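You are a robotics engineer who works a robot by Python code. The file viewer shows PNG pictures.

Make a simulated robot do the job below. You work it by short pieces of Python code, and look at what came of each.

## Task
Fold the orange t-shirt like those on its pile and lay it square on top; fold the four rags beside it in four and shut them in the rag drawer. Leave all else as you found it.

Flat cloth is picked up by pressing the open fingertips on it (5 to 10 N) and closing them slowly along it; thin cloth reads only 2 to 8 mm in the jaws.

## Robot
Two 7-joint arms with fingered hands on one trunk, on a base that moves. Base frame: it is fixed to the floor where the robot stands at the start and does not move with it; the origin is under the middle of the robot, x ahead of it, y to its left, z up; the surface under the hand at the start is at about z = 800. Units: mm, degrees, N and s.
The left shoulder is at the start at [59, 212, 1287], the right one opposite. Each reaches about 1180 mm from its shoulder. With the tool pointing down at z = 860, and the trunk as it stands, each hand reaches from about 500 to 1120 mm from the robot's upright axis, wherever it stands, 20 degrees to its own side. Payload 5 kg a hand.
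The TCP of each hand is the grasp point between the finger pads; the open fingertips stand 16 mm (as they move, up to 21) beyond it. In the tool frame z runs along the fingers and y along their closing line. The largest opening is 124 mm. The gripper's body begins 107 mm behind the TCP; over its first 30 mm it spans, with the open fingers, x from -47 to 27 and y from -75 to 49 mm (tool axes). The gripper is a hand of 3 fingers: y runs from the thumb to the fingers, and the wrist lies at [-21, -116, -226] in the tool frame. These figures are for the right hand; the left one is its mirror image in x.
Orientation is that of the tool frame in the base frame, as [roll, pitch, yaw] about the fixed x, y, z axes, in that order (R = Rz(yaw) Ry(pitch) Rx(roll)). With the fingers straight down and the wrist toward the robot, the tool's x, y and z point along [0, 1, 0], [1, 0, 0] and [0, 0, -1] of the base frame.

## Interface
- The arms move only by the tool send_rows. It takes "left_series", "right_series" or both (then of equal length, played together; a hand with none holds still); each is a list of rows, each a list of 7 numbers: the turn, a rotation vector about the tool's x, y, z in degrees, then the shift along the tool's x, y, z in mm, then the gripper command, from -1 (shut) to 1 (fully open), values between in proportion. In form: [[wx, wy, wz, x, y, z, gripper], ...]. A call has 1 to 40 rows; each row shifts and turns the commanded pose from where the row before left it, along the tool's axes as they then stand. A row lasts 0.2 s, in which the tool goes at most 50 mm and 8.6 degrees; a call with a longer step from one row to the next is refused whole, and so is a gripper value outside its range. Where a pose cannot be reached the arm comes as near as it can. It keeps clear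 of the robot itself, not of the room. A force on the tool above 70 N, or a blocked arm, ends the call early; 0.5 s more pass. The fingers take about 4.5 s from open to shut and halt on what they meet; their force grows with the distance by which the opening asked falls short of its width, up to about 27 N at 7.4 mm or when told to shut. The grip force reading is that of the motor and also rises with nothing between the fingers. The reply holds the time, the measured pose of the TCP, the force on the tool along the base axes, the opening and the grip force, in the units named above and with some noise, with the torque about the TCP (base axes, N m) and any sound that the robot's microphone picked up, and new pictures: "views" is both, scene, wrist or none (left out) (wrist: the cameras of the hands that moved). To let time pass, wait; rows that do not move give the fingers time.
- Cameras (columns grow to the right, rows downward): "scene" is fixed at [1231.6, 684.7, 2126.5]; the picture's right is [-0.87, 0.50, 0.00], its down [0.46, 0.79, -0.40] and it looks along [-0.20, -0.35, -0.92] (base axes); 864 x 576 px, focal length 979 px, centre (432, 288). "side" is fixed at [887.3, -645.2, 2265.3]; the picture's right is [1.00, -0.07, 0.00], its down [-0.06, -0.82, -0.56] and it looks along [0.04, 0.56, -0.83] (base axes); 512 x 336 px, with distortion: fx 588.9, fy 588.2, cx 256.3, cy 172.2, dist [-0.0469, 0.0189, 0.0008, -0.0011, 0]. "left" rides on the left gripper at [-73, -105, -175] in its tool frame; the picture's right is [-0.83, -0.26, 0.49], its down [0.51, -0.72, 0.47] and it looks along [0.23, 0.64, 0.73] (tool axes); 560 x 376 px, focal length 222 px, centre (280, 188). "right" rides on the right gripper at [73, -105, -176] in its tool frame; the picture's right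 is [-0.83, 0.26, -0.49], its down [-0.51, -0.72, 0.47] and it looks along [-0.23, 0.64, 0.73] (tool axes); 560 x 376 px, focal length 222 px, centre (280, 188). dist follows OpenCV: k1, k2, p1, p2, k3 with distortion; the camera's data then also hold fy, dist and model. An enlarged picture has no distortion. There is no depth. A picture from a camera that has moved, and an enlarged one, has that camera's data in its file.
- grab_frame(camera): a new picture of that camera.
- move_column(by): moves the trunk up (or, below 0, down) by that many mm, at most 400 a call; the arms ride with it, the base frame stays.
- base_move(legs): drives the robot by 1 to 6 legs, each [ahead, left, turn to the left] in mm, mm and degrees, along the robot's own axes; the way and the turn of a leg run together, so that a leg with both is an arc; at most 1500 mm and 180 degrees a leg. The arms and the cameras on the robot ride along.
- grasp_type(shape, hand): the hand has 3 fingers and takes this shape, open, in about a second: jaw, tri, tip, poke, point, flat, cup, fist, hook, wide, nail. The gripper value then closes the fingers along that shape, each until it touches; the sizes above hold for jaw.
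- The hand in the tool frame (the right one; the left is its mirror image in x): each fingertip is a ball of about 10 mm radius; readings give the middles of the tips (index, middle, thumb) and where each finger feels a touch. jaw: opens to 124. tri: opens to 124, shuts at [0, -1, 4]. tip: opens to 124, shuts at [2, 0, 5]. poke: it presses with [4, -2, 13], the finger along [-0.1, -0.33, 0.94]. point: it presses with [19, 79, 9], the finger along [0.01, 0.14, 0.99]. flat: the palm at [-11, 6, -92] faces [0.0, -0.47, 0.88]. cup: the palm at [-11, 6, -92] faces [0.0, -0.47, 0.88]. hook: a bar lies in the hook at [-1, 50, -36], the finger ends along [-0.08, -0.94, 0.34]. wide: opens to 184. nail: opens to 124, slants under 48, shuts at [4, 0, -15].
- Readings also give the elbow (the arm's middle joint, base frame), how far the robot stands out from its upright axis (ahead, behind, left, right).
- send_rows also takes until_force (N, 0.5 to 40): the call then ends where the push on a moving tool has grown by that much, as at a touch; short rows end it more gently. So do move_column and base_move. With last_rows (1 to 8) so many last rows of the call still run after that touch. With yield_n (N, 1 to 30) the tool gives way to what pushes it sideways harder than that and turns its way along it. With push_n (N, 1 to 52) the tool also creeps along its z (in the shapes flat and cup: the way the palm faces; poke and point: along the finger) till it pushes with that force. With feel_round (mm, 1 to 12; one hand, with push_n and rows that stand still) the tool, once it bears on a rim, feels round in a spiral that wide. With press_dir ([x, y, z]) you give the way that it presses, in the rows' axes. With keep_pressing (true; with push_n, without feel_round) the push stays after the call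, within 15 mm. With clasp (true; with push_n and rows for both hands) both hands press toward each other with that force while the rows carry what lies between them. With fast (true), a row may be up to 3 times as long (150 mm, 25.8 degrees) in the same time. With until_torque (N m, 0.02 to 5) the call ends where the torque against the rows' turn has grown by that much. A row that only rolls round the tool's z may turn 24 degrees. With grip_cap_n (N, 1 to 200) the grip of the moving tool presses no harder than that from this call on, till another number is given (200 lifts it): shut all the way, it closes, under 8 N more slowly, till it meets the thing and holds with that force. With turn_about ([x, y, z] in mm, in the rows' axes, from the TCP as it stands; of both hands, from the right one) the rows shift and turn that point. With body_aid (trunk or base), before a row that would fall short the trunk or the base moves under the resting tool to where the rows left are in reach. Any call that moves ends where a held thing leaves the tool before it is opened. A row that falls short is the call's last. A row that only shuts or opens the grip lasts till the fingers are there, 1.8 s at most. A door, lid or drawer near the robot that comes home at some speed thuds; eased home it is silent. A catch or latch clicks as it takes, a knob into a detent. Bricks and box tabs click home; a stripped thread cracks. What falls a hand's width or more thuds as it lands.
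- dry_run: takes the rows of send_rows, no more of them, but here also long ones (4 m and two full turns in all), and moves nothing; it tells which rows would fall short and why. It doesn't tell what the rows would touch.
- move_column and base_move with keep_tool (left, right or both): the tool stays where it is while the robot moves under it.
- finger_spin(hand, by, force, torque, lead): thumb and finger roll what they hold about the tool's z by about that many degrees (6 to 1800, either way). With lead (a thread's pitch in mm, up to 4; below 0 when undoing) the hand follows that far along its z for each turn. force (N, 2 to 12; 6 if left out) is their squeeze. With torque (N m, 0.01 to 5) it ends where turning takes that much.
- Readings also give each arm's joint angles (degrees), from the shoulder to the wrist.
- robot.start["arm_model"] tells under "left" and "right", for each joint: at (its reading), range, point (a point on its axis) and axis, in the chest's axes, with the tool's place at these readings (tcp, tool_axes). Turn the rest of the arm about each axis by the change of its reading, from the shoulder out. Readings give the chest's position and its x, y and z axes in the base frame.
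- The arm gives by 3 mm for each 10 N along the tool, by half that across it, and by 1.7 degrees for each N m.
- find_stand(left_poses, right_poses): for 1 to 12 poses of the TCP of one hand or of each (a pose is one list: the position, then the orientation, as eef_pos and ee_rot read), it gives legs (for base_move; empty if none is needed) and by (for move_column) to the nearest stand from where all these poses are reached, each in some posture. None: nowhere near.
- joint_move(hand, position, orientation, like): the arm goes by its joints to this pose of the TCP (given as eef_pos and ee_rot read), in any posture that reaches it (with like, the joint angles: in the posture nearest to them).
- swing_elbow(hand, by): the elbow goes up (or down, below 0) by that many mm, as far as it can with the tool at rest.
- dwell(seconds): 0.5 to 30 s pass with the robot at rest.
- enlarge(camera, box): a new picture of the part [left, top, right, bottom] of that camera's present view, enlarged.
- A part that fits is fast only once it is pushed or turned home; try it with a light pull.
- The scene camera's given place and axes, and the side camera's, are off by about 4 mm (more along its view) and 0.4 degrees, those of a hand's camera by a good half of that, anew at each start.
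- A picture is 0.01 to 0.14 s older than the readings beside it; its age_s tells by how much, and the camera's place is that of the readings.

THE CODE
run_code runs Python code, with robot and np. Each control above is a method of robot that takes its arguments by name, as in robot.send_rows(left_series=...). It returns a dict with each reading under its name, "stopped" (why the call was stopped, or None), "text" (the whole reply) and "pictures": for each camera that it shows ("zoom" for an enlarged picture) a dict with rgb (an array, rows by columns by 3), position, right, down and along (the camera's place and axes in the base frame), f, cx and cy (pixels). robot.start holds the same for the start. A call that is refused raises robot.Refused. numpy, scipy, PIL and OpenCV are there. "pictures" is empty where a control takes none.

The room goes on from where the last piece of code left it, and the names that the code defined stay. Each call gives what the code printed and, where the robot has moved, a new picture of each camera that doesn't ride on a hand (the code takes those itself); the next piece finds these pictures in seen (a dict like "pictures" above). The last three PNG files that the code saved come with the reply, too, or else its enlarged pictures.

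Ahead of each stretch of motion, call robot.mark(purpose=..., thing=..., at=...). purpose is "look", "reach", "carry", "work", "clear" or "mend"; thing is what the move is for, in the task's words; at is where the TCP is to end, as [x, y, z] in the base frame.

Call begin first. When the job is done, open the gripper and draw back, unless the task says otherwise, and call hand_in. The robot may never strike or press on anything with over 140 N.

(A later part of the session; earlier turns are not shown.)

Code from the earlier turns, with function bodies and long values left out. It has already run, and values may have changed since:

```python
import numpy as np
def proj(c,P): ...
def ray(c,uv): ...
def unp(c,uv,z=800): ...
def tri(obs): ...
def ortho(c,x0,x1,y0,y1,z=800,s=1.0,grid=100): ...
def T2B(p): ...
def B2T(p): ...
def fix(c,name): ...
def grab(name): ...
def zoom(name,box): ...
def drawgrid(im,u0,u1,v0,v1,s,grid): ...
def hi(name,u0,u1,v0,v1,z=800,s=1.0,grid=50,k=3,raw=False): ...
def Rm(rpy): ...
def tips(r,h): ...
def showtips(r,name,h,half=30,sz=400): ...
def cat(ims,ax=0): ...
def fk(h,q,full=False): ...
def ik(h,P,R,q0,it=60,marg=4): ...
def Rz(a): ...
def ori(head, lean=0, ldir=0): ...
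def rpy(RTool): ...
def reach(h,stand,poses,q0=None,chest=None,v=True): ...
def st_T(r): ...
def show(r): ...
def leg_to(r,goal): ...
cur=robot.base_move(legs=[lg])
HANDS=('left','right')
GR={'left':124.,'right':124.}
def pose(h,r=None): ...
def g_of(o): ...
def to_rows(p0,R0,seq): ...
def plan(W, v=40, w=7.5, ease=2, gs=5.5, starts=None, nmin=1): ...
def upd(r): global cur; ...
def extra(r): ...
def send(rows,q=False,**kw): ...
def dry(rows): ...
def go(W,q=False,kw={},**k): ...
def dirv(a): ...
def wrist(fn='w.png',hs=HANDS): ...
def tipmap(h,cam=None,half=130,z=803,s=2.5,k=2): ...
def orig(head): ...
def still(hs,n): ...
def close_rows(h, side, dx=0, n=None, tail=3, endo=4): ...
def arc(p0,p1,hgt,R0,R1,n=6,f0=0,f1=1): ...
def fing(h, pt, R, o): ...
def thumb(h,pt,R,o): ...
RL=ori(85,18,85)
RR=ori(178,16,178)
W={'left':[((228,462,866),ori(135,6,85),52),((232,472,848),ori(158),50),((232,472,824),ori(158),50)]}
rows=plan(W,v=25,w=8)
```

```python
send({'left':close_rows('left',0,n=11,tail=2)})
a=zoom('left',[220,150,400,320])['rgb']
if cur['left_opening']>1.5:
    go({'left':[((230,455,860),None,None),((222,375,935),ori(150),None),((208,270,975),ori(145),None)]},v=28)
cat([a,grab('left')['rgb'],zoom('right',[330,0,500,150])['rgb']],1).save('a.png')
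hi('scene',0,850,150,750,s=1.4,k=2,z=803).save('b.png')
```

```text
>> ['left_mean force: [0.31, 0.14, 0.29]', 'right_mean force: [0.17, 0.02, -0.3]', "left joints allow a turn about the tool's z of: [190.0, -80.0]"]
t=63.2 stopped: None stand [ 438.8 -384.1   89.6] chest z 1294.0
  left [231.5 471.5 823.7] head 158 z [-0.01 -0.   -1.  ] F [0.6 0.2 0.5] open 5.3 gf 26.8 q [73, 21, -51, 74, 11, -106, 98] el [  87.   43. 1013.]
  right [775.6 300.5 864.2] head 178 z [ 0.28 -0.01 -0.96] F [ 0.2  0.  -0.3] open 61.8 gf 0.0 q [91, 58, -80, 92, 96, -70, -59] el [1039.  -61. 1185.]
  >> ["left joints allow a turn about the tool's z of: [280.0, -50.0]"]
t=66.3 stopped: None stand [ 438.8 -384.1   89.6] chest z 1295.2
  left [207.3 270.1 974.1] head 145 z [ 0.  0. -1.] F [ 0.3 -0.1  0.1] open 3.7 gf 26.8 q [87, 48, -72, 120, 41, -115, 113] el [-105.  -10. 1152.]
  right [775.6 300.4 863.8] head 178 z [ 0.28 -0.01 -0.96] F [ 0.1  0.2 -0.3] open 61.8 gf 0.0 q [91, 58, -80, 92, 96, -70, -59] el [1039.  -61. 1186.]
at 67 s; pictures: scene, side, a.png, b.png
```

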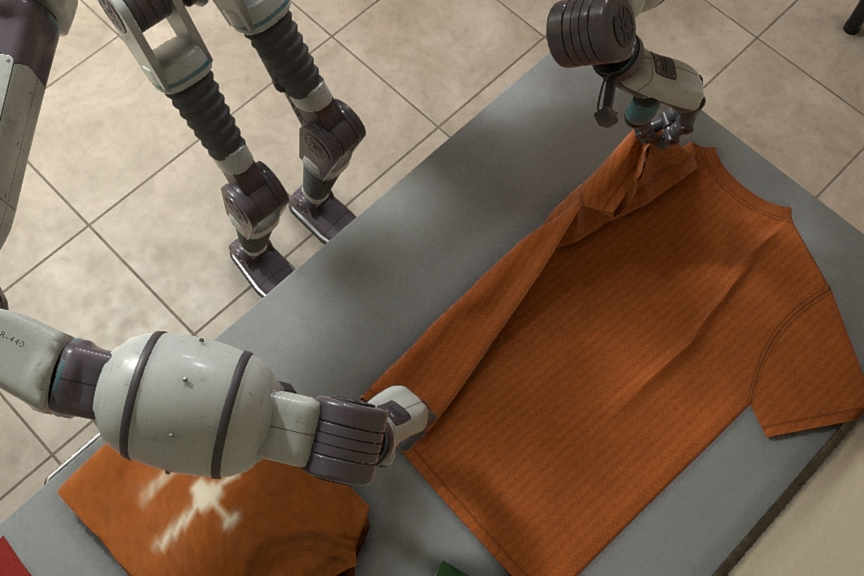

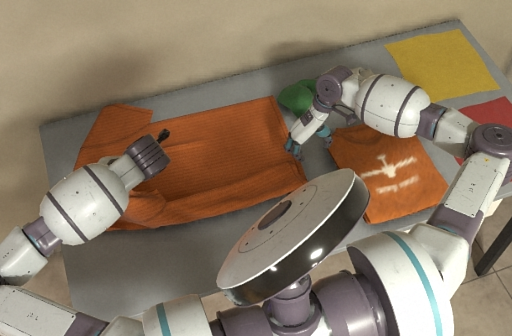

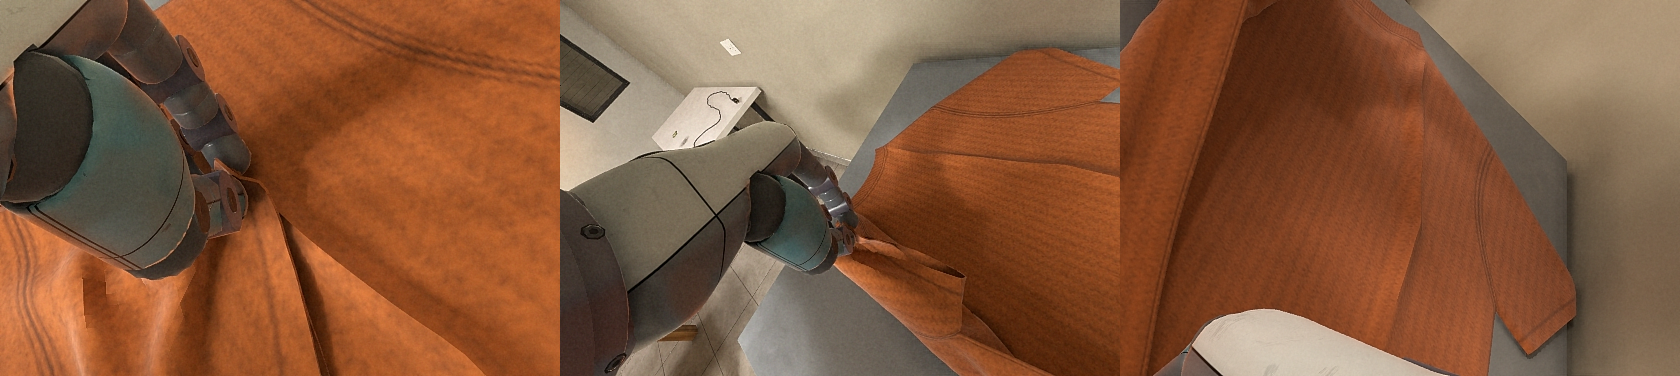

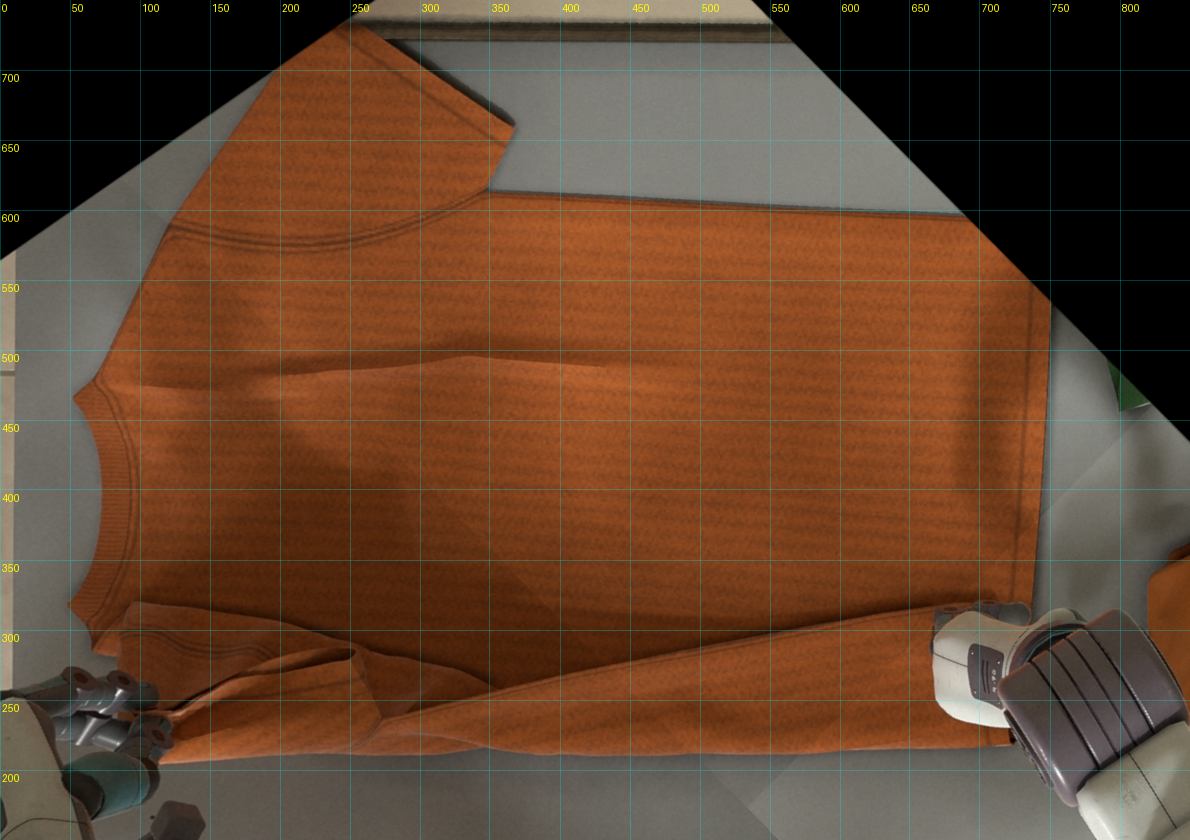

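```python
W={'left':[((215,240,1012),ori(140,15,-90),None)]}
rows=plan(W,v=20); dry(rows); send(rows)
cat([grab('left')['rgb'],zoom('right',[260,0,480,200])['rgb']],1).save('a.png')
cat([hi('scene',0,850,130,480,s=1.4,k=2,z=803),hi('side',0,850,130,480,s=1.4,k=3,z=803)]).save('b.png')
```

```text
dry(5): every row is in reach
left fingertips at the last pose, as now bent (base frame): [[606.0, 187.0, 1012.0], [599.0, 162.0, 1008.0], [618.0, 170.0, 1011.0]]
  >> ["left joints allow a turn about the tool's z of: [300.0, -40.0]"]
t=68.2 stopped: None stand [ 438.8 -384.1   89.6] chest z 1293.5
  left [ 214.6  240.4 1013.4] head 141 z [ 0.01  0.26 -0.97] F [0.3 0.1 0.2] open 3.5 gf 27.5 q [91, 54, -77, 133, 31, -113, 120] el [-134.  -33. 1176.]
  right [775.7 300.4 864.4] head 178 z [ 0.28 -0.01 -0.96] F [0.1 0.1 0. ] open 61.8 gf 0.0 q [91, 58, -80, 92, 96, -70, -59] el [1039.  -61. 1185.]
at 69 s; pictures: scene, side, a.png, b.png
```

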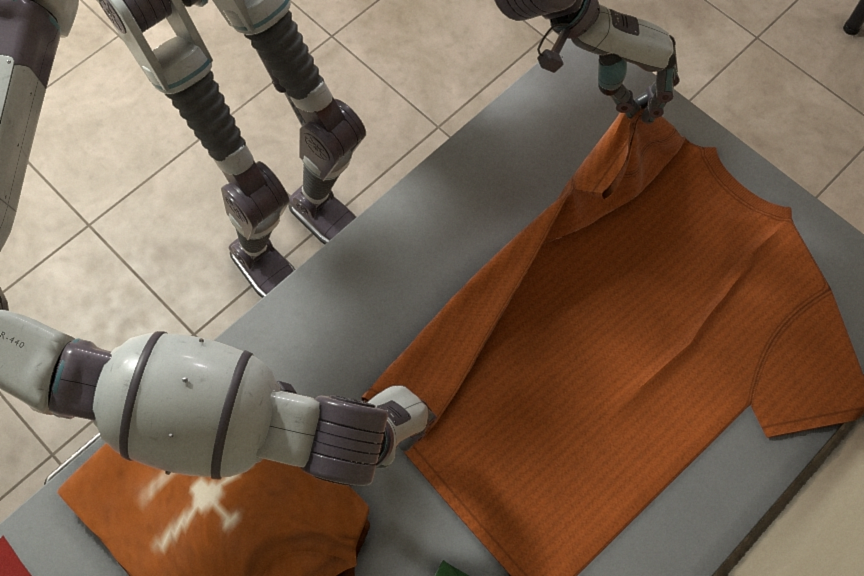

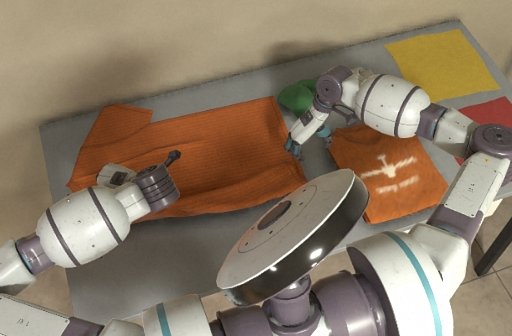

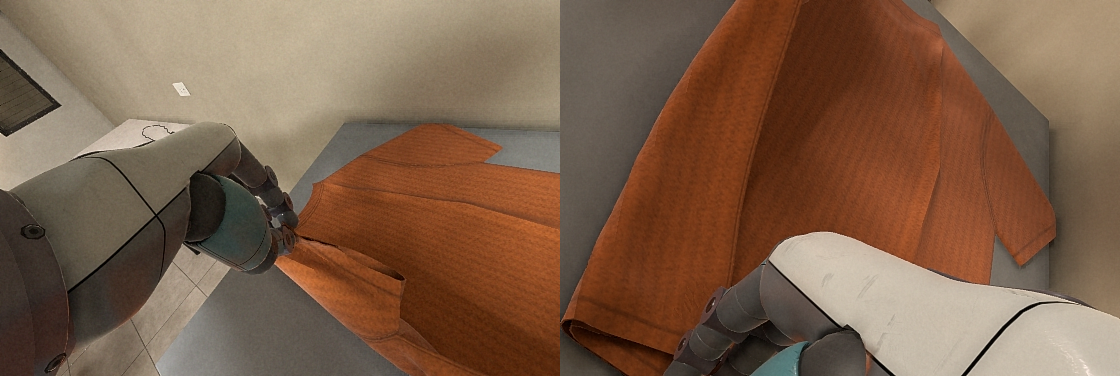

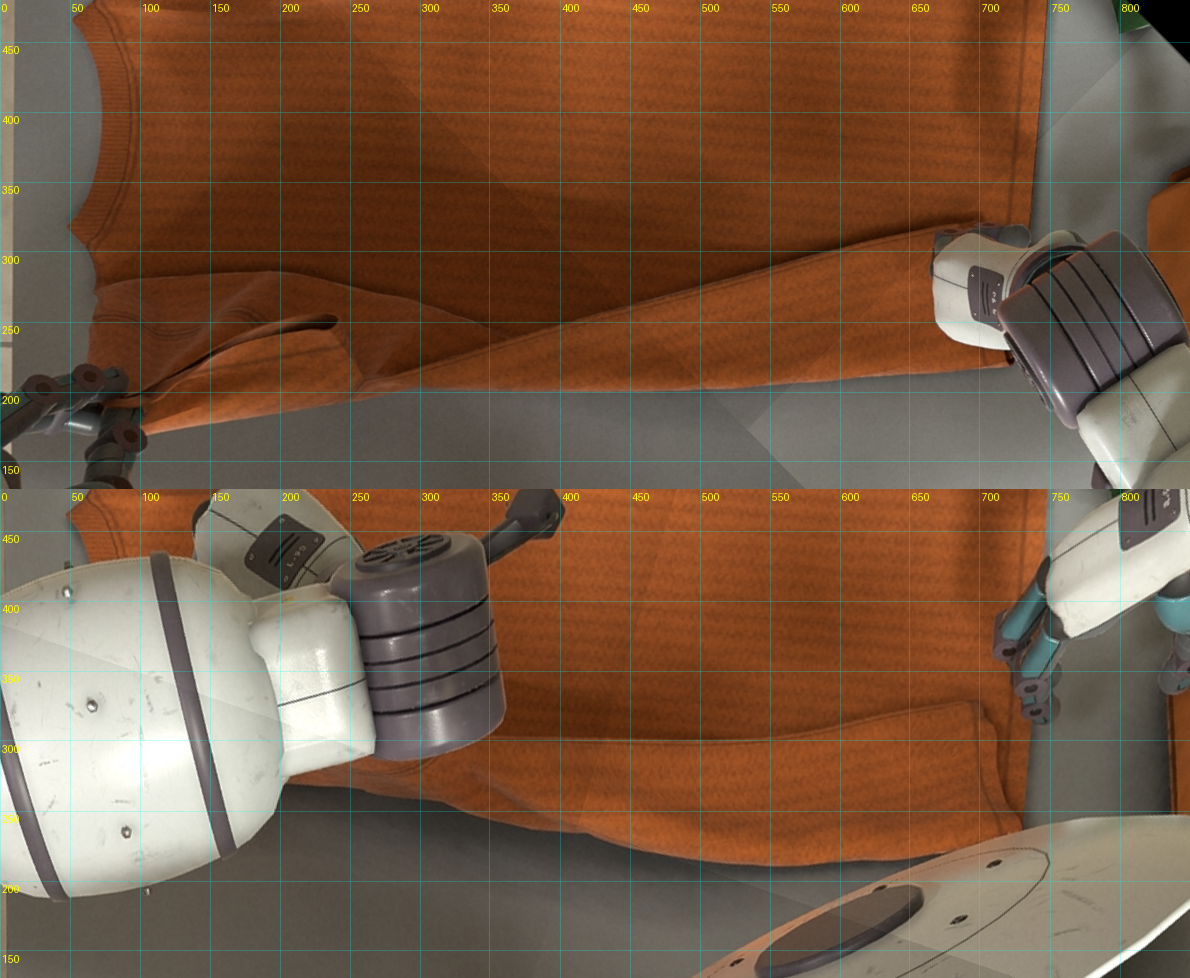

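```python
W={'left':[((215,205,975),ori(140,15,-90),None),((214,275,962),ori(143,8,-90),None),((212,350,915),ori(146),None),((210,405,850),ori(148),None)]}
rows=plan(W,v=22); dry(rows); send(rows)
cat([grab('left')['rgb'],zoom('right',[260,0,480,200])['rgb']],1).save('a.png')
cat([hi('scene',0,850,130,520,s=1.4,k=2,z=803),hi('side',0,850,130,520,s=1.4,k=3,z=803)]).save('b.png')
```

```text
dry(16): every row is in reach
left fingertips at the last pose, as now bent (base frame): [[555.0, 343.0, 845.0], [552.0, 317.0, 847.0], [569.0, 328.0, 849.0]]
  >> ["left joints allow a turn about the tool's z of: [260.0, -70.0]"]
t=72.4 stopped: None stand [ 438.8 -384.1   89.7] chest z 1294.3
  left [209.6 404.7 849.5] head 148 z [ 0.  0. -1.] F [ 0.5 -0.2  0.3] open 3.5 gf 26.3 q [88, 38, -80, 92, 36, -99, 110] el [ -37.   38. 1123.]
  right [775.6 300.5 864.3] head 178 z [ 0.28 -0.01 -0.96] F [0.3 0.  0.1] open 61.8 gf 0.1 q [91, 58, -80, 92, 96, -70, -59] el [1039.  -61. 1186.]
at 73 s; pictures: scene, side, a.png, b.png
```

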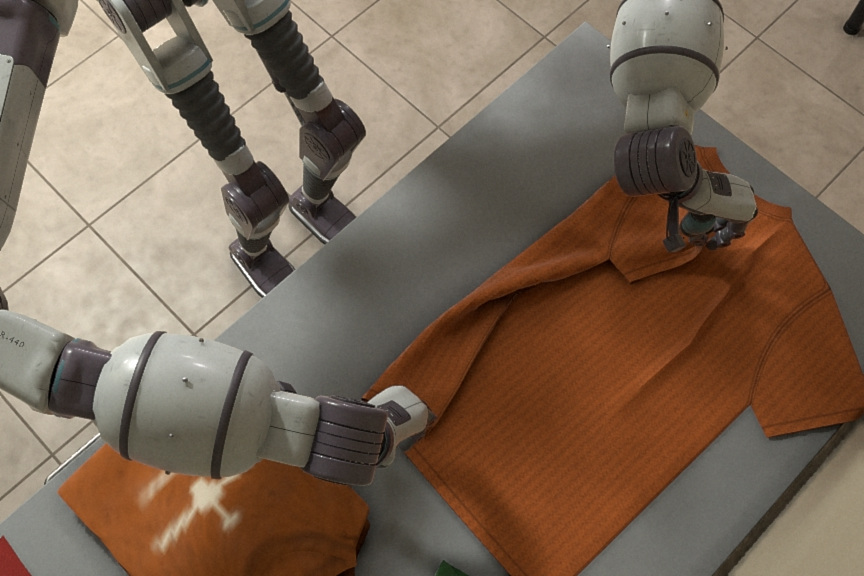

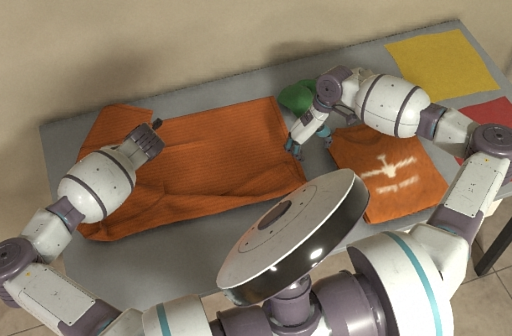

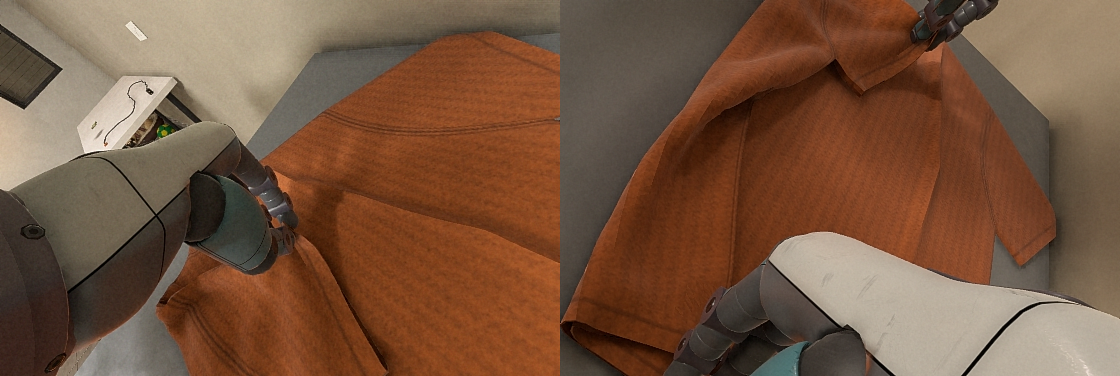

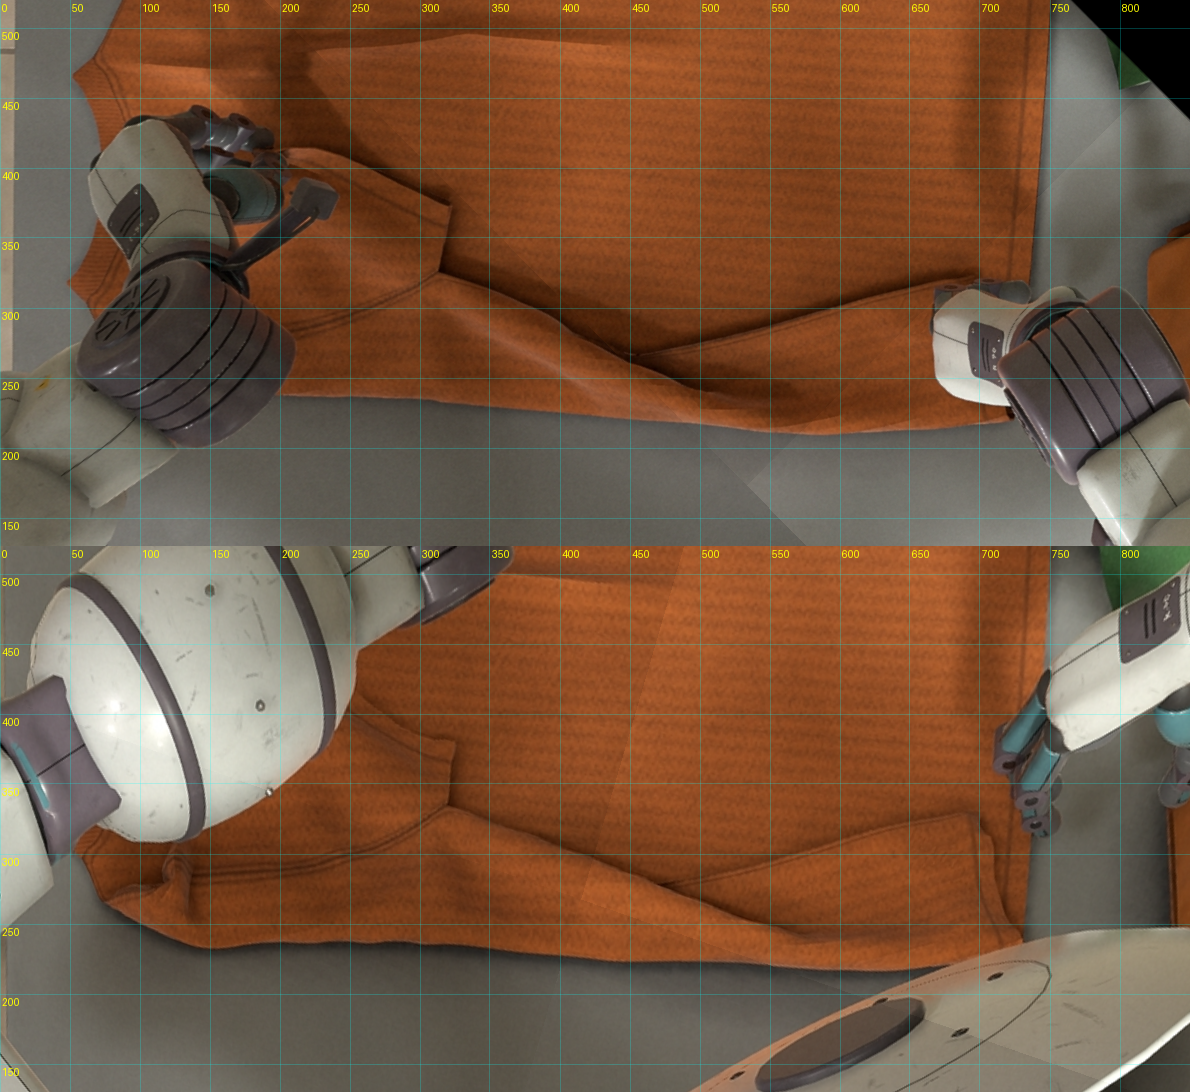

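```python
RR=ori(178,16,178)
W={'left':[((213,422,836),None,None),((215,432,821),None,None)],
   'right':[fing('right',(668,296,845),RR,62),fing('right',(662,294,818),RR,62)]}
go(W,v=22)
send(still(['left'],3),push_n=5,keep_pressing=True)
p,R=pose('right'); d=R.T@np.array([9.,0.2,0])
send({'right':[[0,0,0,0,0,0,g_of(62)]]*2+[[0,0,0,*d,g_of(62)]]*6},push_n=2)
print(B2T(tips(cur,'right')).round())
cat([grab('left')['rgb'],grab('right')['rgb']],1).save('a.png')
cat([hi('scene',0,850,130,520,s=1.4,k=2,z=803),hi('side',0,850,130,520,s=1.4,k=3,z=803)]).save('b.png')
```

```text
>> ["left joints allow a turn about the tool's z of: [250.0, -80.0]", "right joints allow a turn about the tool's z of: [140.0, -140.0]"]
t=74.4 stopped: None stand [ 438.8 -384.2   89.7] chest z 1294.5
  left [214.5 432.1 822. ] head 148 z [-0.  0. -1.] F [ 0.3 -0.4  1.1] open 3.5 gf 26.5 q [87, 35, -80, 86, 34, -96, 109] el [ -14.   48. 1111.]
  right [699.2 289.8 834.4] head 178 z [ 0.27 -0.01 -0.96] F [ 0.2 -0.1  0.4] open 61.8 gf 0.0 q [90, 53, -83, 95, 92, -66, -50] el [1015.  -36. 1168.]
  >> ['left_mean force: [0.44, -0.5, 2.56]', 'left_still pressing with: 5', 'right_mean force: [0.16, 0.11, 0.37]', "left joints allow a turn about the tool's z of: [250.0, -80.0]"]
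t=75.3 stopped: None stand [ 438.8 -384.1   89.6] chest z 1294.6
  left [214.6 433.  820.3] head 148 z [-0.  0. -1.] F [ 0.4 -1.3  4.3] open 3.5 gf 26.8 q [86, 35, -80, 86, 34, -96, 109] el [ -13.   48. 1110.]
  right [699.5 289.5 834.5] head 178 z [ 0.27 -0.01 -0.96] F [0.2 0.  0.3] open 61.8 gf 0.0 q [90, 53, -83, 95, 92, -66, -50] el [1015.  -36. 1168.]
  >> ['left_still pressing with: 5', "right joints allow a turn about the tool's z of: [200.0, -140.0]"]
t=77.3 stopped: None stand [ 438.8 -384.1   89.7] chest z 1294.6
  left [214.7 432.7 820.3] head 148 z [-0.    0.01 -1.  ] F [ 0.3 -0.4  3.7] open 3.5 gf 27.5 q [86, 35, -80, 86, 34, -96, 109] el [ -13.   48. 1109.]
  right [753.1 290.9 833.7] head 178 z [ 0.27 -0.01 -0.96] F [-0.8  0.3  0.8] open 61.8 gf 0.1 q [88, 57, -81, 93, 94, -66, -56] el [1033.  -59. 1172.]
[[714. 284. 818.]
 [716. 309. 818.]
 [794. 290. 842.]]
at 78 s; pictures: scene, side, a.png, b.png
```

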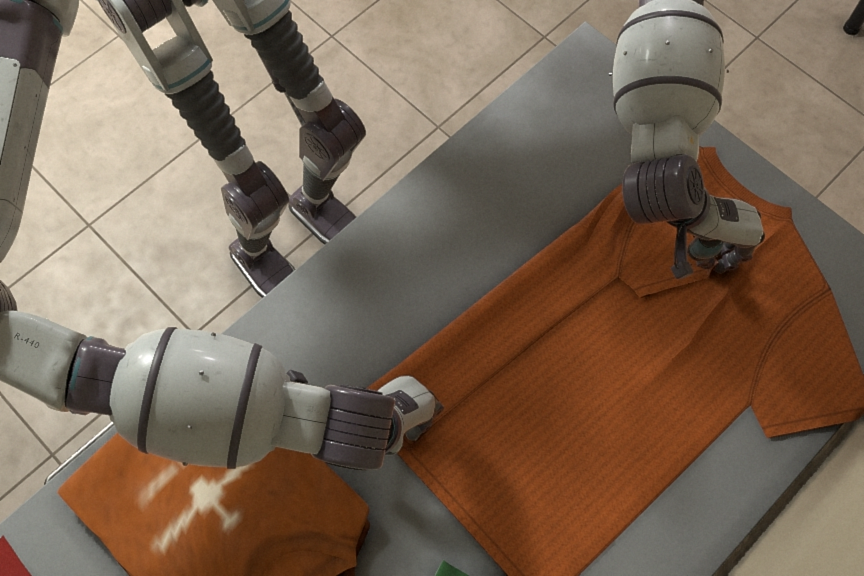

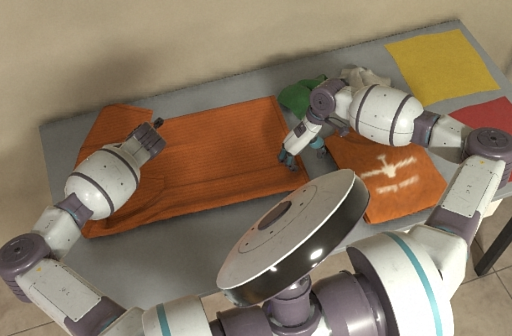

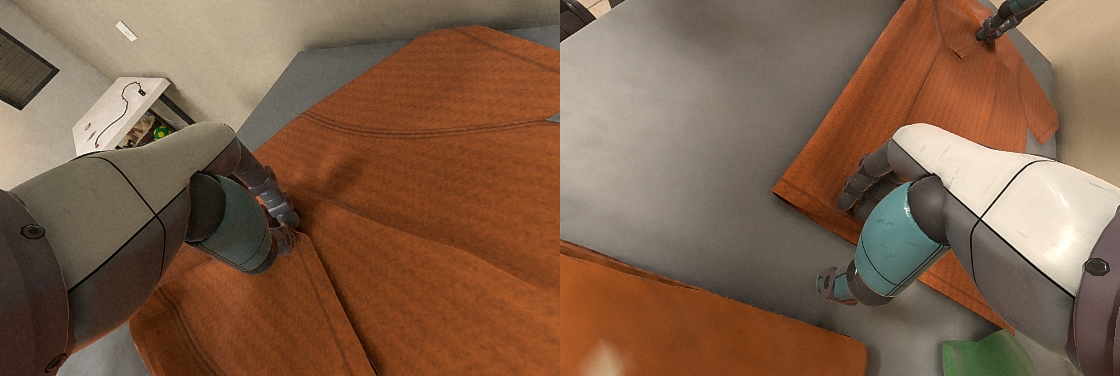

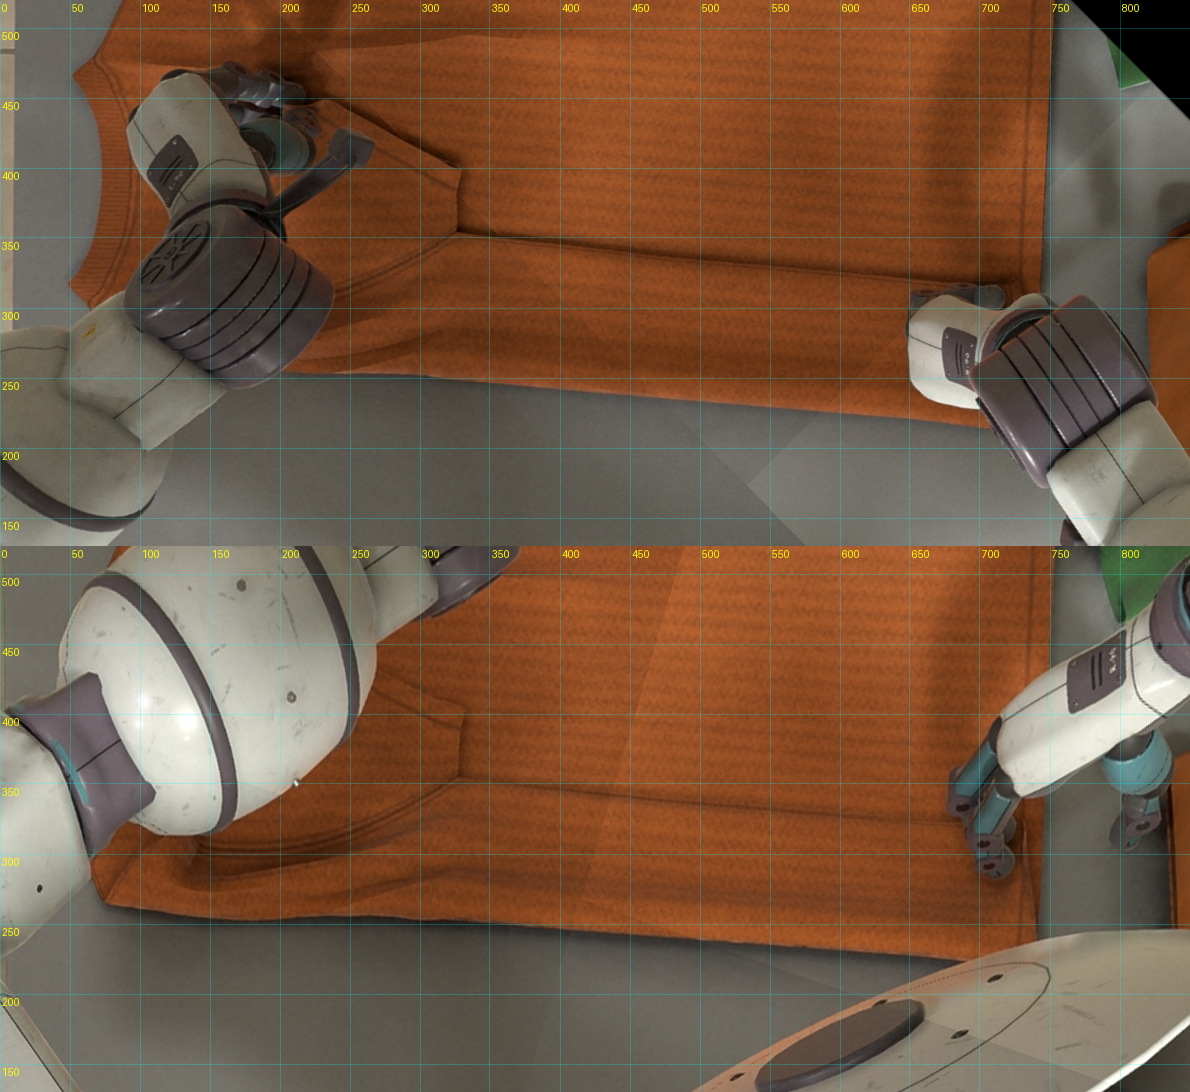

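```python
GR['left']=0
W={'left':[((215,432,824),None,30),((205,400,860),ori(138),44),((172,300,850),ori(115),50),((170,295,822),ori(112),50)]}
rows=plan(W,v=30); 
p,R=pose('right')
dry(rows); send(rows,q=True)
send(still(HANDS,3),push_n=4)
def shift_rows(h,dT,n,o=None):
    p,R=pose(h); d=R.T@np.array(dT,float); i=np.arange(n); w=np.minimum(1,np.minimum(i+1,n-i)/2.); w=w/w.sum()
    return [[0,0,0,*map(float,d*x),g_of(GR[h] if o is None else o)] for x in w]
send({'left':shift_rows('left',(-32,-88,0),8),'right':shift_rows('right',(-30,-52,0),8)},push_n=4)
hi('scene',0,850,100,750,s=1.4,k=2,z=803).save('a.png');hi('side',0,850,100,750,s=1.4,k=3,z=803).save('b.png')
```

```text
dry(15): every row is in reach
left fingertips at the last pose, as now bent (base frame): [[556.0, 229.0, 815.0], [538.0, 210.0, 817.0], [558.0, 209.0, 819.0]]
  >> ["left joints allow a turn about the tool's z of: [240.0, -90.0]"]
  >> ['left_mean force: [0.31, 0.14, 4.65]', 'right_mean force: [-0.35, 0.06, 1.56]', "left joints allow a turn about the tool's z of: [240.0, -90.0]", "right joints allow a turn about the tool's z of: [200.0, -140.0]"]
t=82.7 stopped: None stand [ 438.8 -384.1   89.7] chest z 1294.5
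  left [169.1 295.3 823. ] head 112 z [-0.  0. -1.] F [ 0.  -0.2  4.5] open 48.6 gf 0.1 q [83, 58, -84, 114, 30, -75, 89] el [-155.  -75. 1148.]
  right [753.5 291.4 832.4] head 178 z [ 0.27 -0.01 -0.96] F [-0.4  0.   1.7] open 61.6 gf 0.2 q [88, 57, -81, 93, 94, -66, -57] el [1033.  -59. 1171.]
  >> ["left joints allow a turn about the tool's z of: [250.0, -90.0]", "right joints allow a turn about the tool's z of: [140.0, -150.0]"]
t=85.1 stopped: None stand [ 438.8 -384.1   89.6] chest z 1294.6
  left [137.5 206.7 822.6] head 112 z [-0.  0. -1.] F [0.3 1.4 2.9] open 50.8 gf 0.0 q [78, 67, -84, 126, 25, -76, 93] el [-197. -142. 1163.]
  right [724.7 240.  831.5] head 178 z [ 0.27 -0.   -0.96] F [1.7 1.6 8.4] open 61.2 gf 0.1 q [86, 60, -81, 102, 90, -64, -50] el [1048.  -81. 1171.]
at 85 s; pictures: scene, side, a.png, b.png
```

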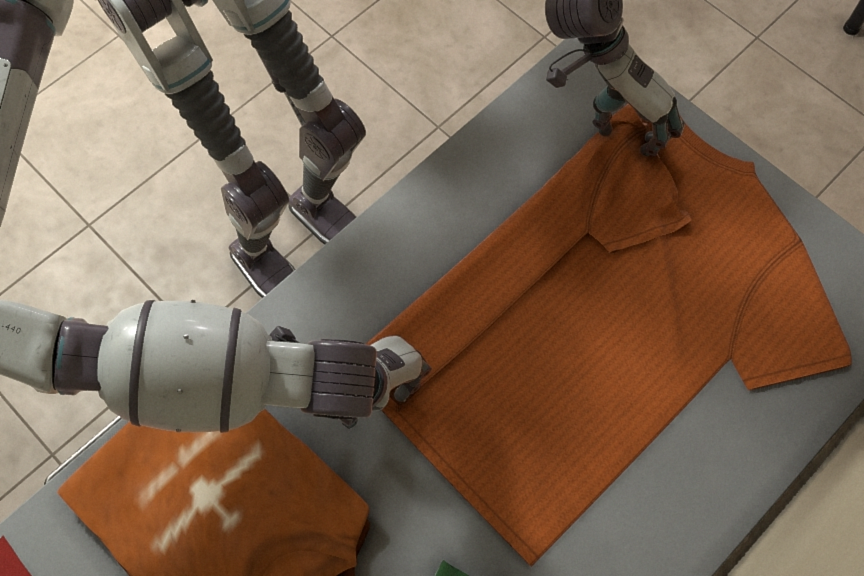

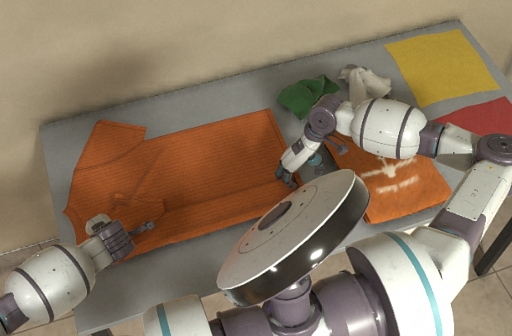

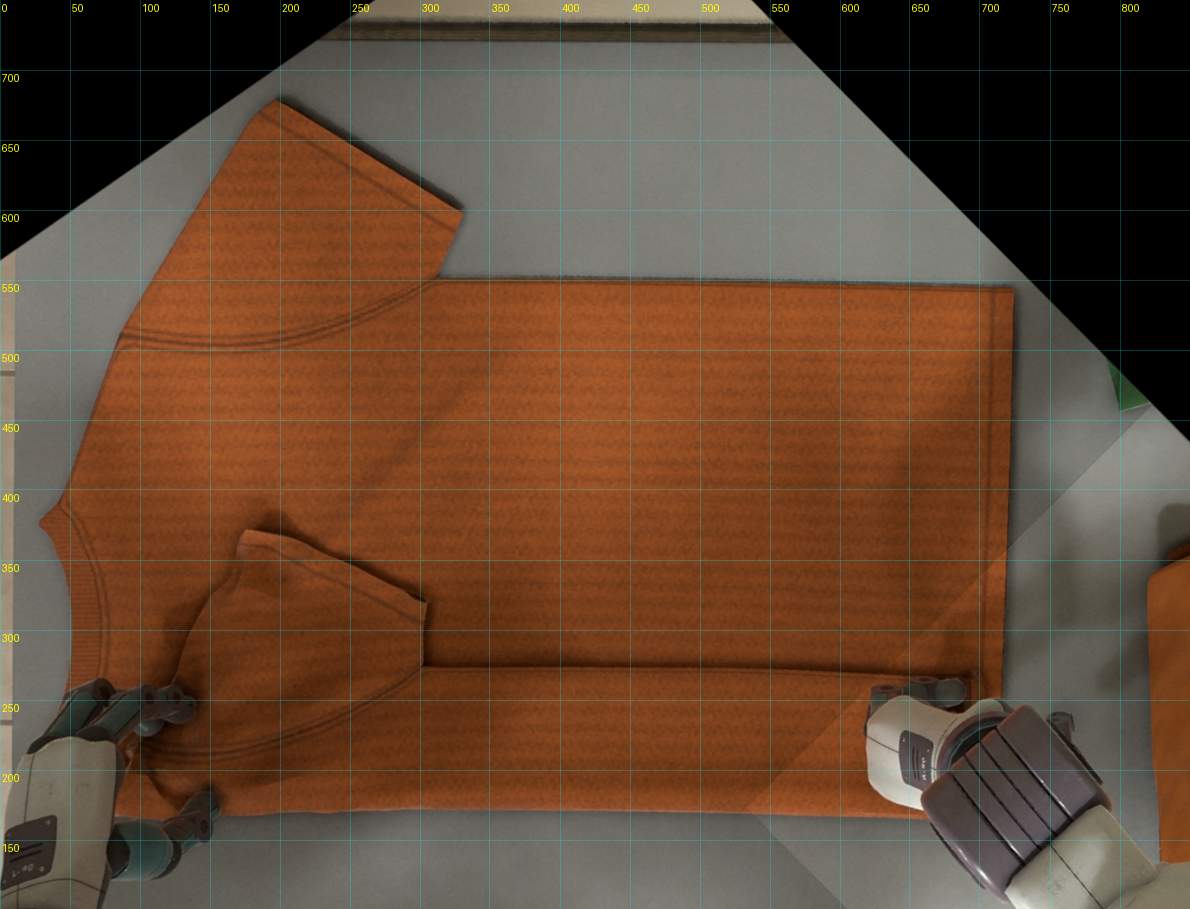

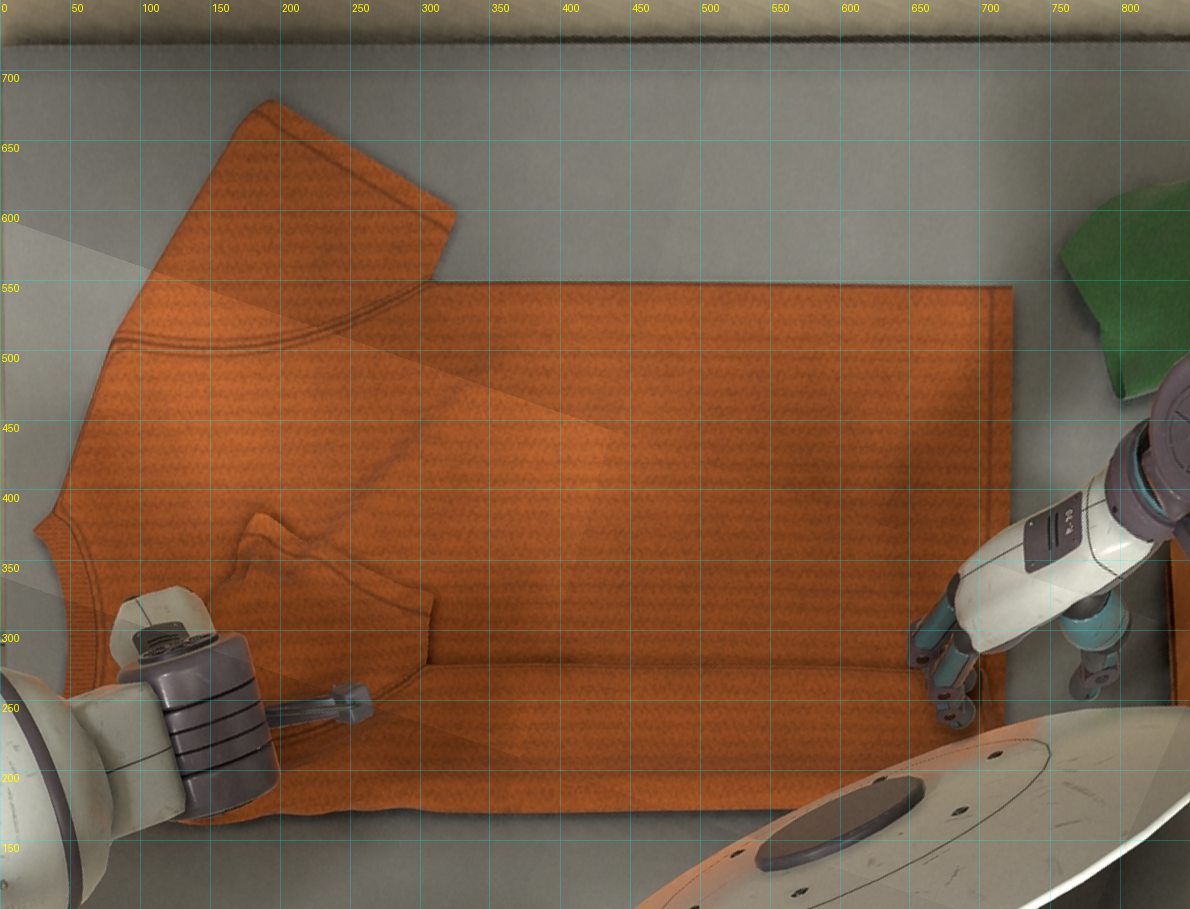

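```python
def origr(head,l=2.0): return ori(head,l,head+180)
GL=(222,637); GRt=(683,520)
WA={'left':[((140,225,860),None,55),((205,560,880),ori(140),66),((GL[0],GL[1],838),origr(148,1.4),66)],
    'right':[((720,255,870),ori(180,10,178),64),((690,470,875),ori(184),72),((GRt[0],GRt[1],838),origr(185),72)]}
rows=plan(WA,v=42); dry(rows)
WB={'left':WA['left']+[((GL[0],GL[1],818),origr(148,1.4),66)]+arc((222,637,818),(222,267,838),140,ori(148),ori(150,50,-90),n=4),
    'right':WA['right']+[((GRt[0],GRt[1],818),origr(185),72)]+arc((655,520,818),(660,384,835),45,ori(185),ori(185,55,-90),n=4)}
dry(plan(WB,v=48,w=8.4,gs=50))
```

```text
dry(14): every row is in reach
left fingertips at the last pose, as now bent (base frame): [[486.0, 575.0, 830.0], [479.0, 552.0, 831.0], [551.0, 546.0, 830.0]]
right fingertips at the last pose, as now bent (base frame): [[957.0, 541.0, 829.0], [947.0, 564.0, 828.0], [1030.0, 578.0, 827.0]]
dry(23): every row is in reach
left fingertips at the last pose, as now bent (base frame): [[585.0, 212.0, 852.0], [577.0, 195.0, 836.0], [647.0, 199.0, 821.0]]
right fingertips at the last pose, as now bent (base frame): [[968.0, 413.0, 817.0], [961.0, 426.0, 837.0], [1044.0, 443.0, 831.0]]
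at 85 s; pictures: scene, side
```

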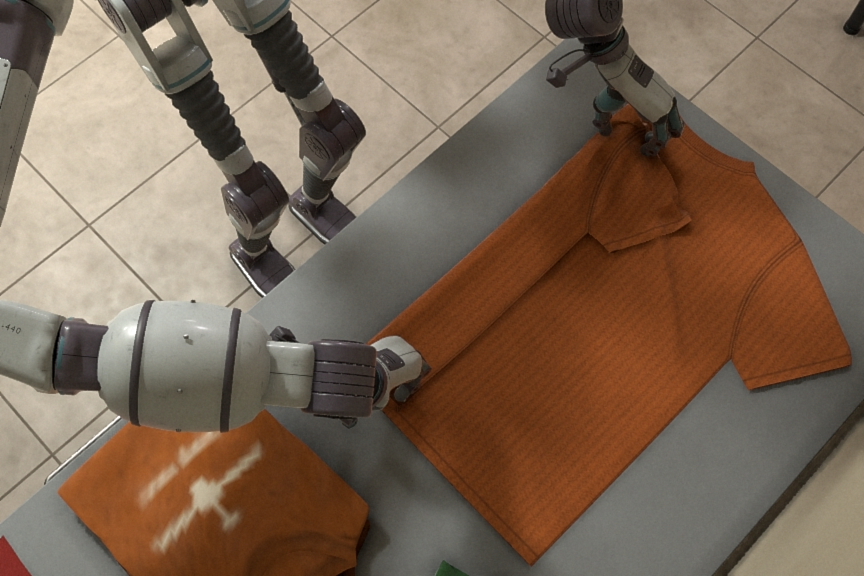

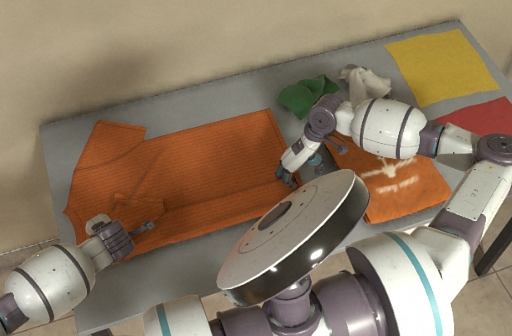

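```python
robot.mark(purpose='reach',thing='orange t-shirt',at=list(T2B((222,637,818)).round()))
def up(h,dz): p,R=pose(h); return (p+[0,0,dz],None,None)
WA={'left':[up('left',14),((145,260,872),ori(116),55),((205,560,880),ori(140),66),((GL[0],GL[1],838),origr(148,1.4),66)],
    'right':[up('right',14),((718,280,876),ori(180,10,178),64),((690,470,875),ori(184),72),((GRt[0],GRt[1],838),origr(185),72)]}
go(WA,v=44)
cat([tipmap('left'),tipmap('right')],1).save('a.png')
hi('scene',0,850,100,750,s=1.4,k=2,z=803).save('b.png')
```

```text
>> ["left joints allow a turn about the tool's z of: [90.0, 0.0]", "right joints allow a turn about the tool's z of: [210.0, 0.0]"]
t=89.1 stopped: None stand [ 438.8 -384.1   89.7] chest z 1293.5
  left [222.3 637.  833.8] head 148 z [-0.02  0.01 -1.  ] F [ 0.1 -0.1  0.2] open 66.0 gf 0.0 q [96, 6, -77, 24, 34, -73, 85] el [ 213.  134. 1152.]
  right [682.  518.6 832.2] head -175 z [-0.03 -0.01 -1.  ] F [-0.1 -0.1  0.2] open 70.8 gf 0.0 q [96, 15, -75, 12, 114, -85, -104] el [ 743.  127. 1162.]
at 89 s; pictures: scene, side, a.png, b.png
```

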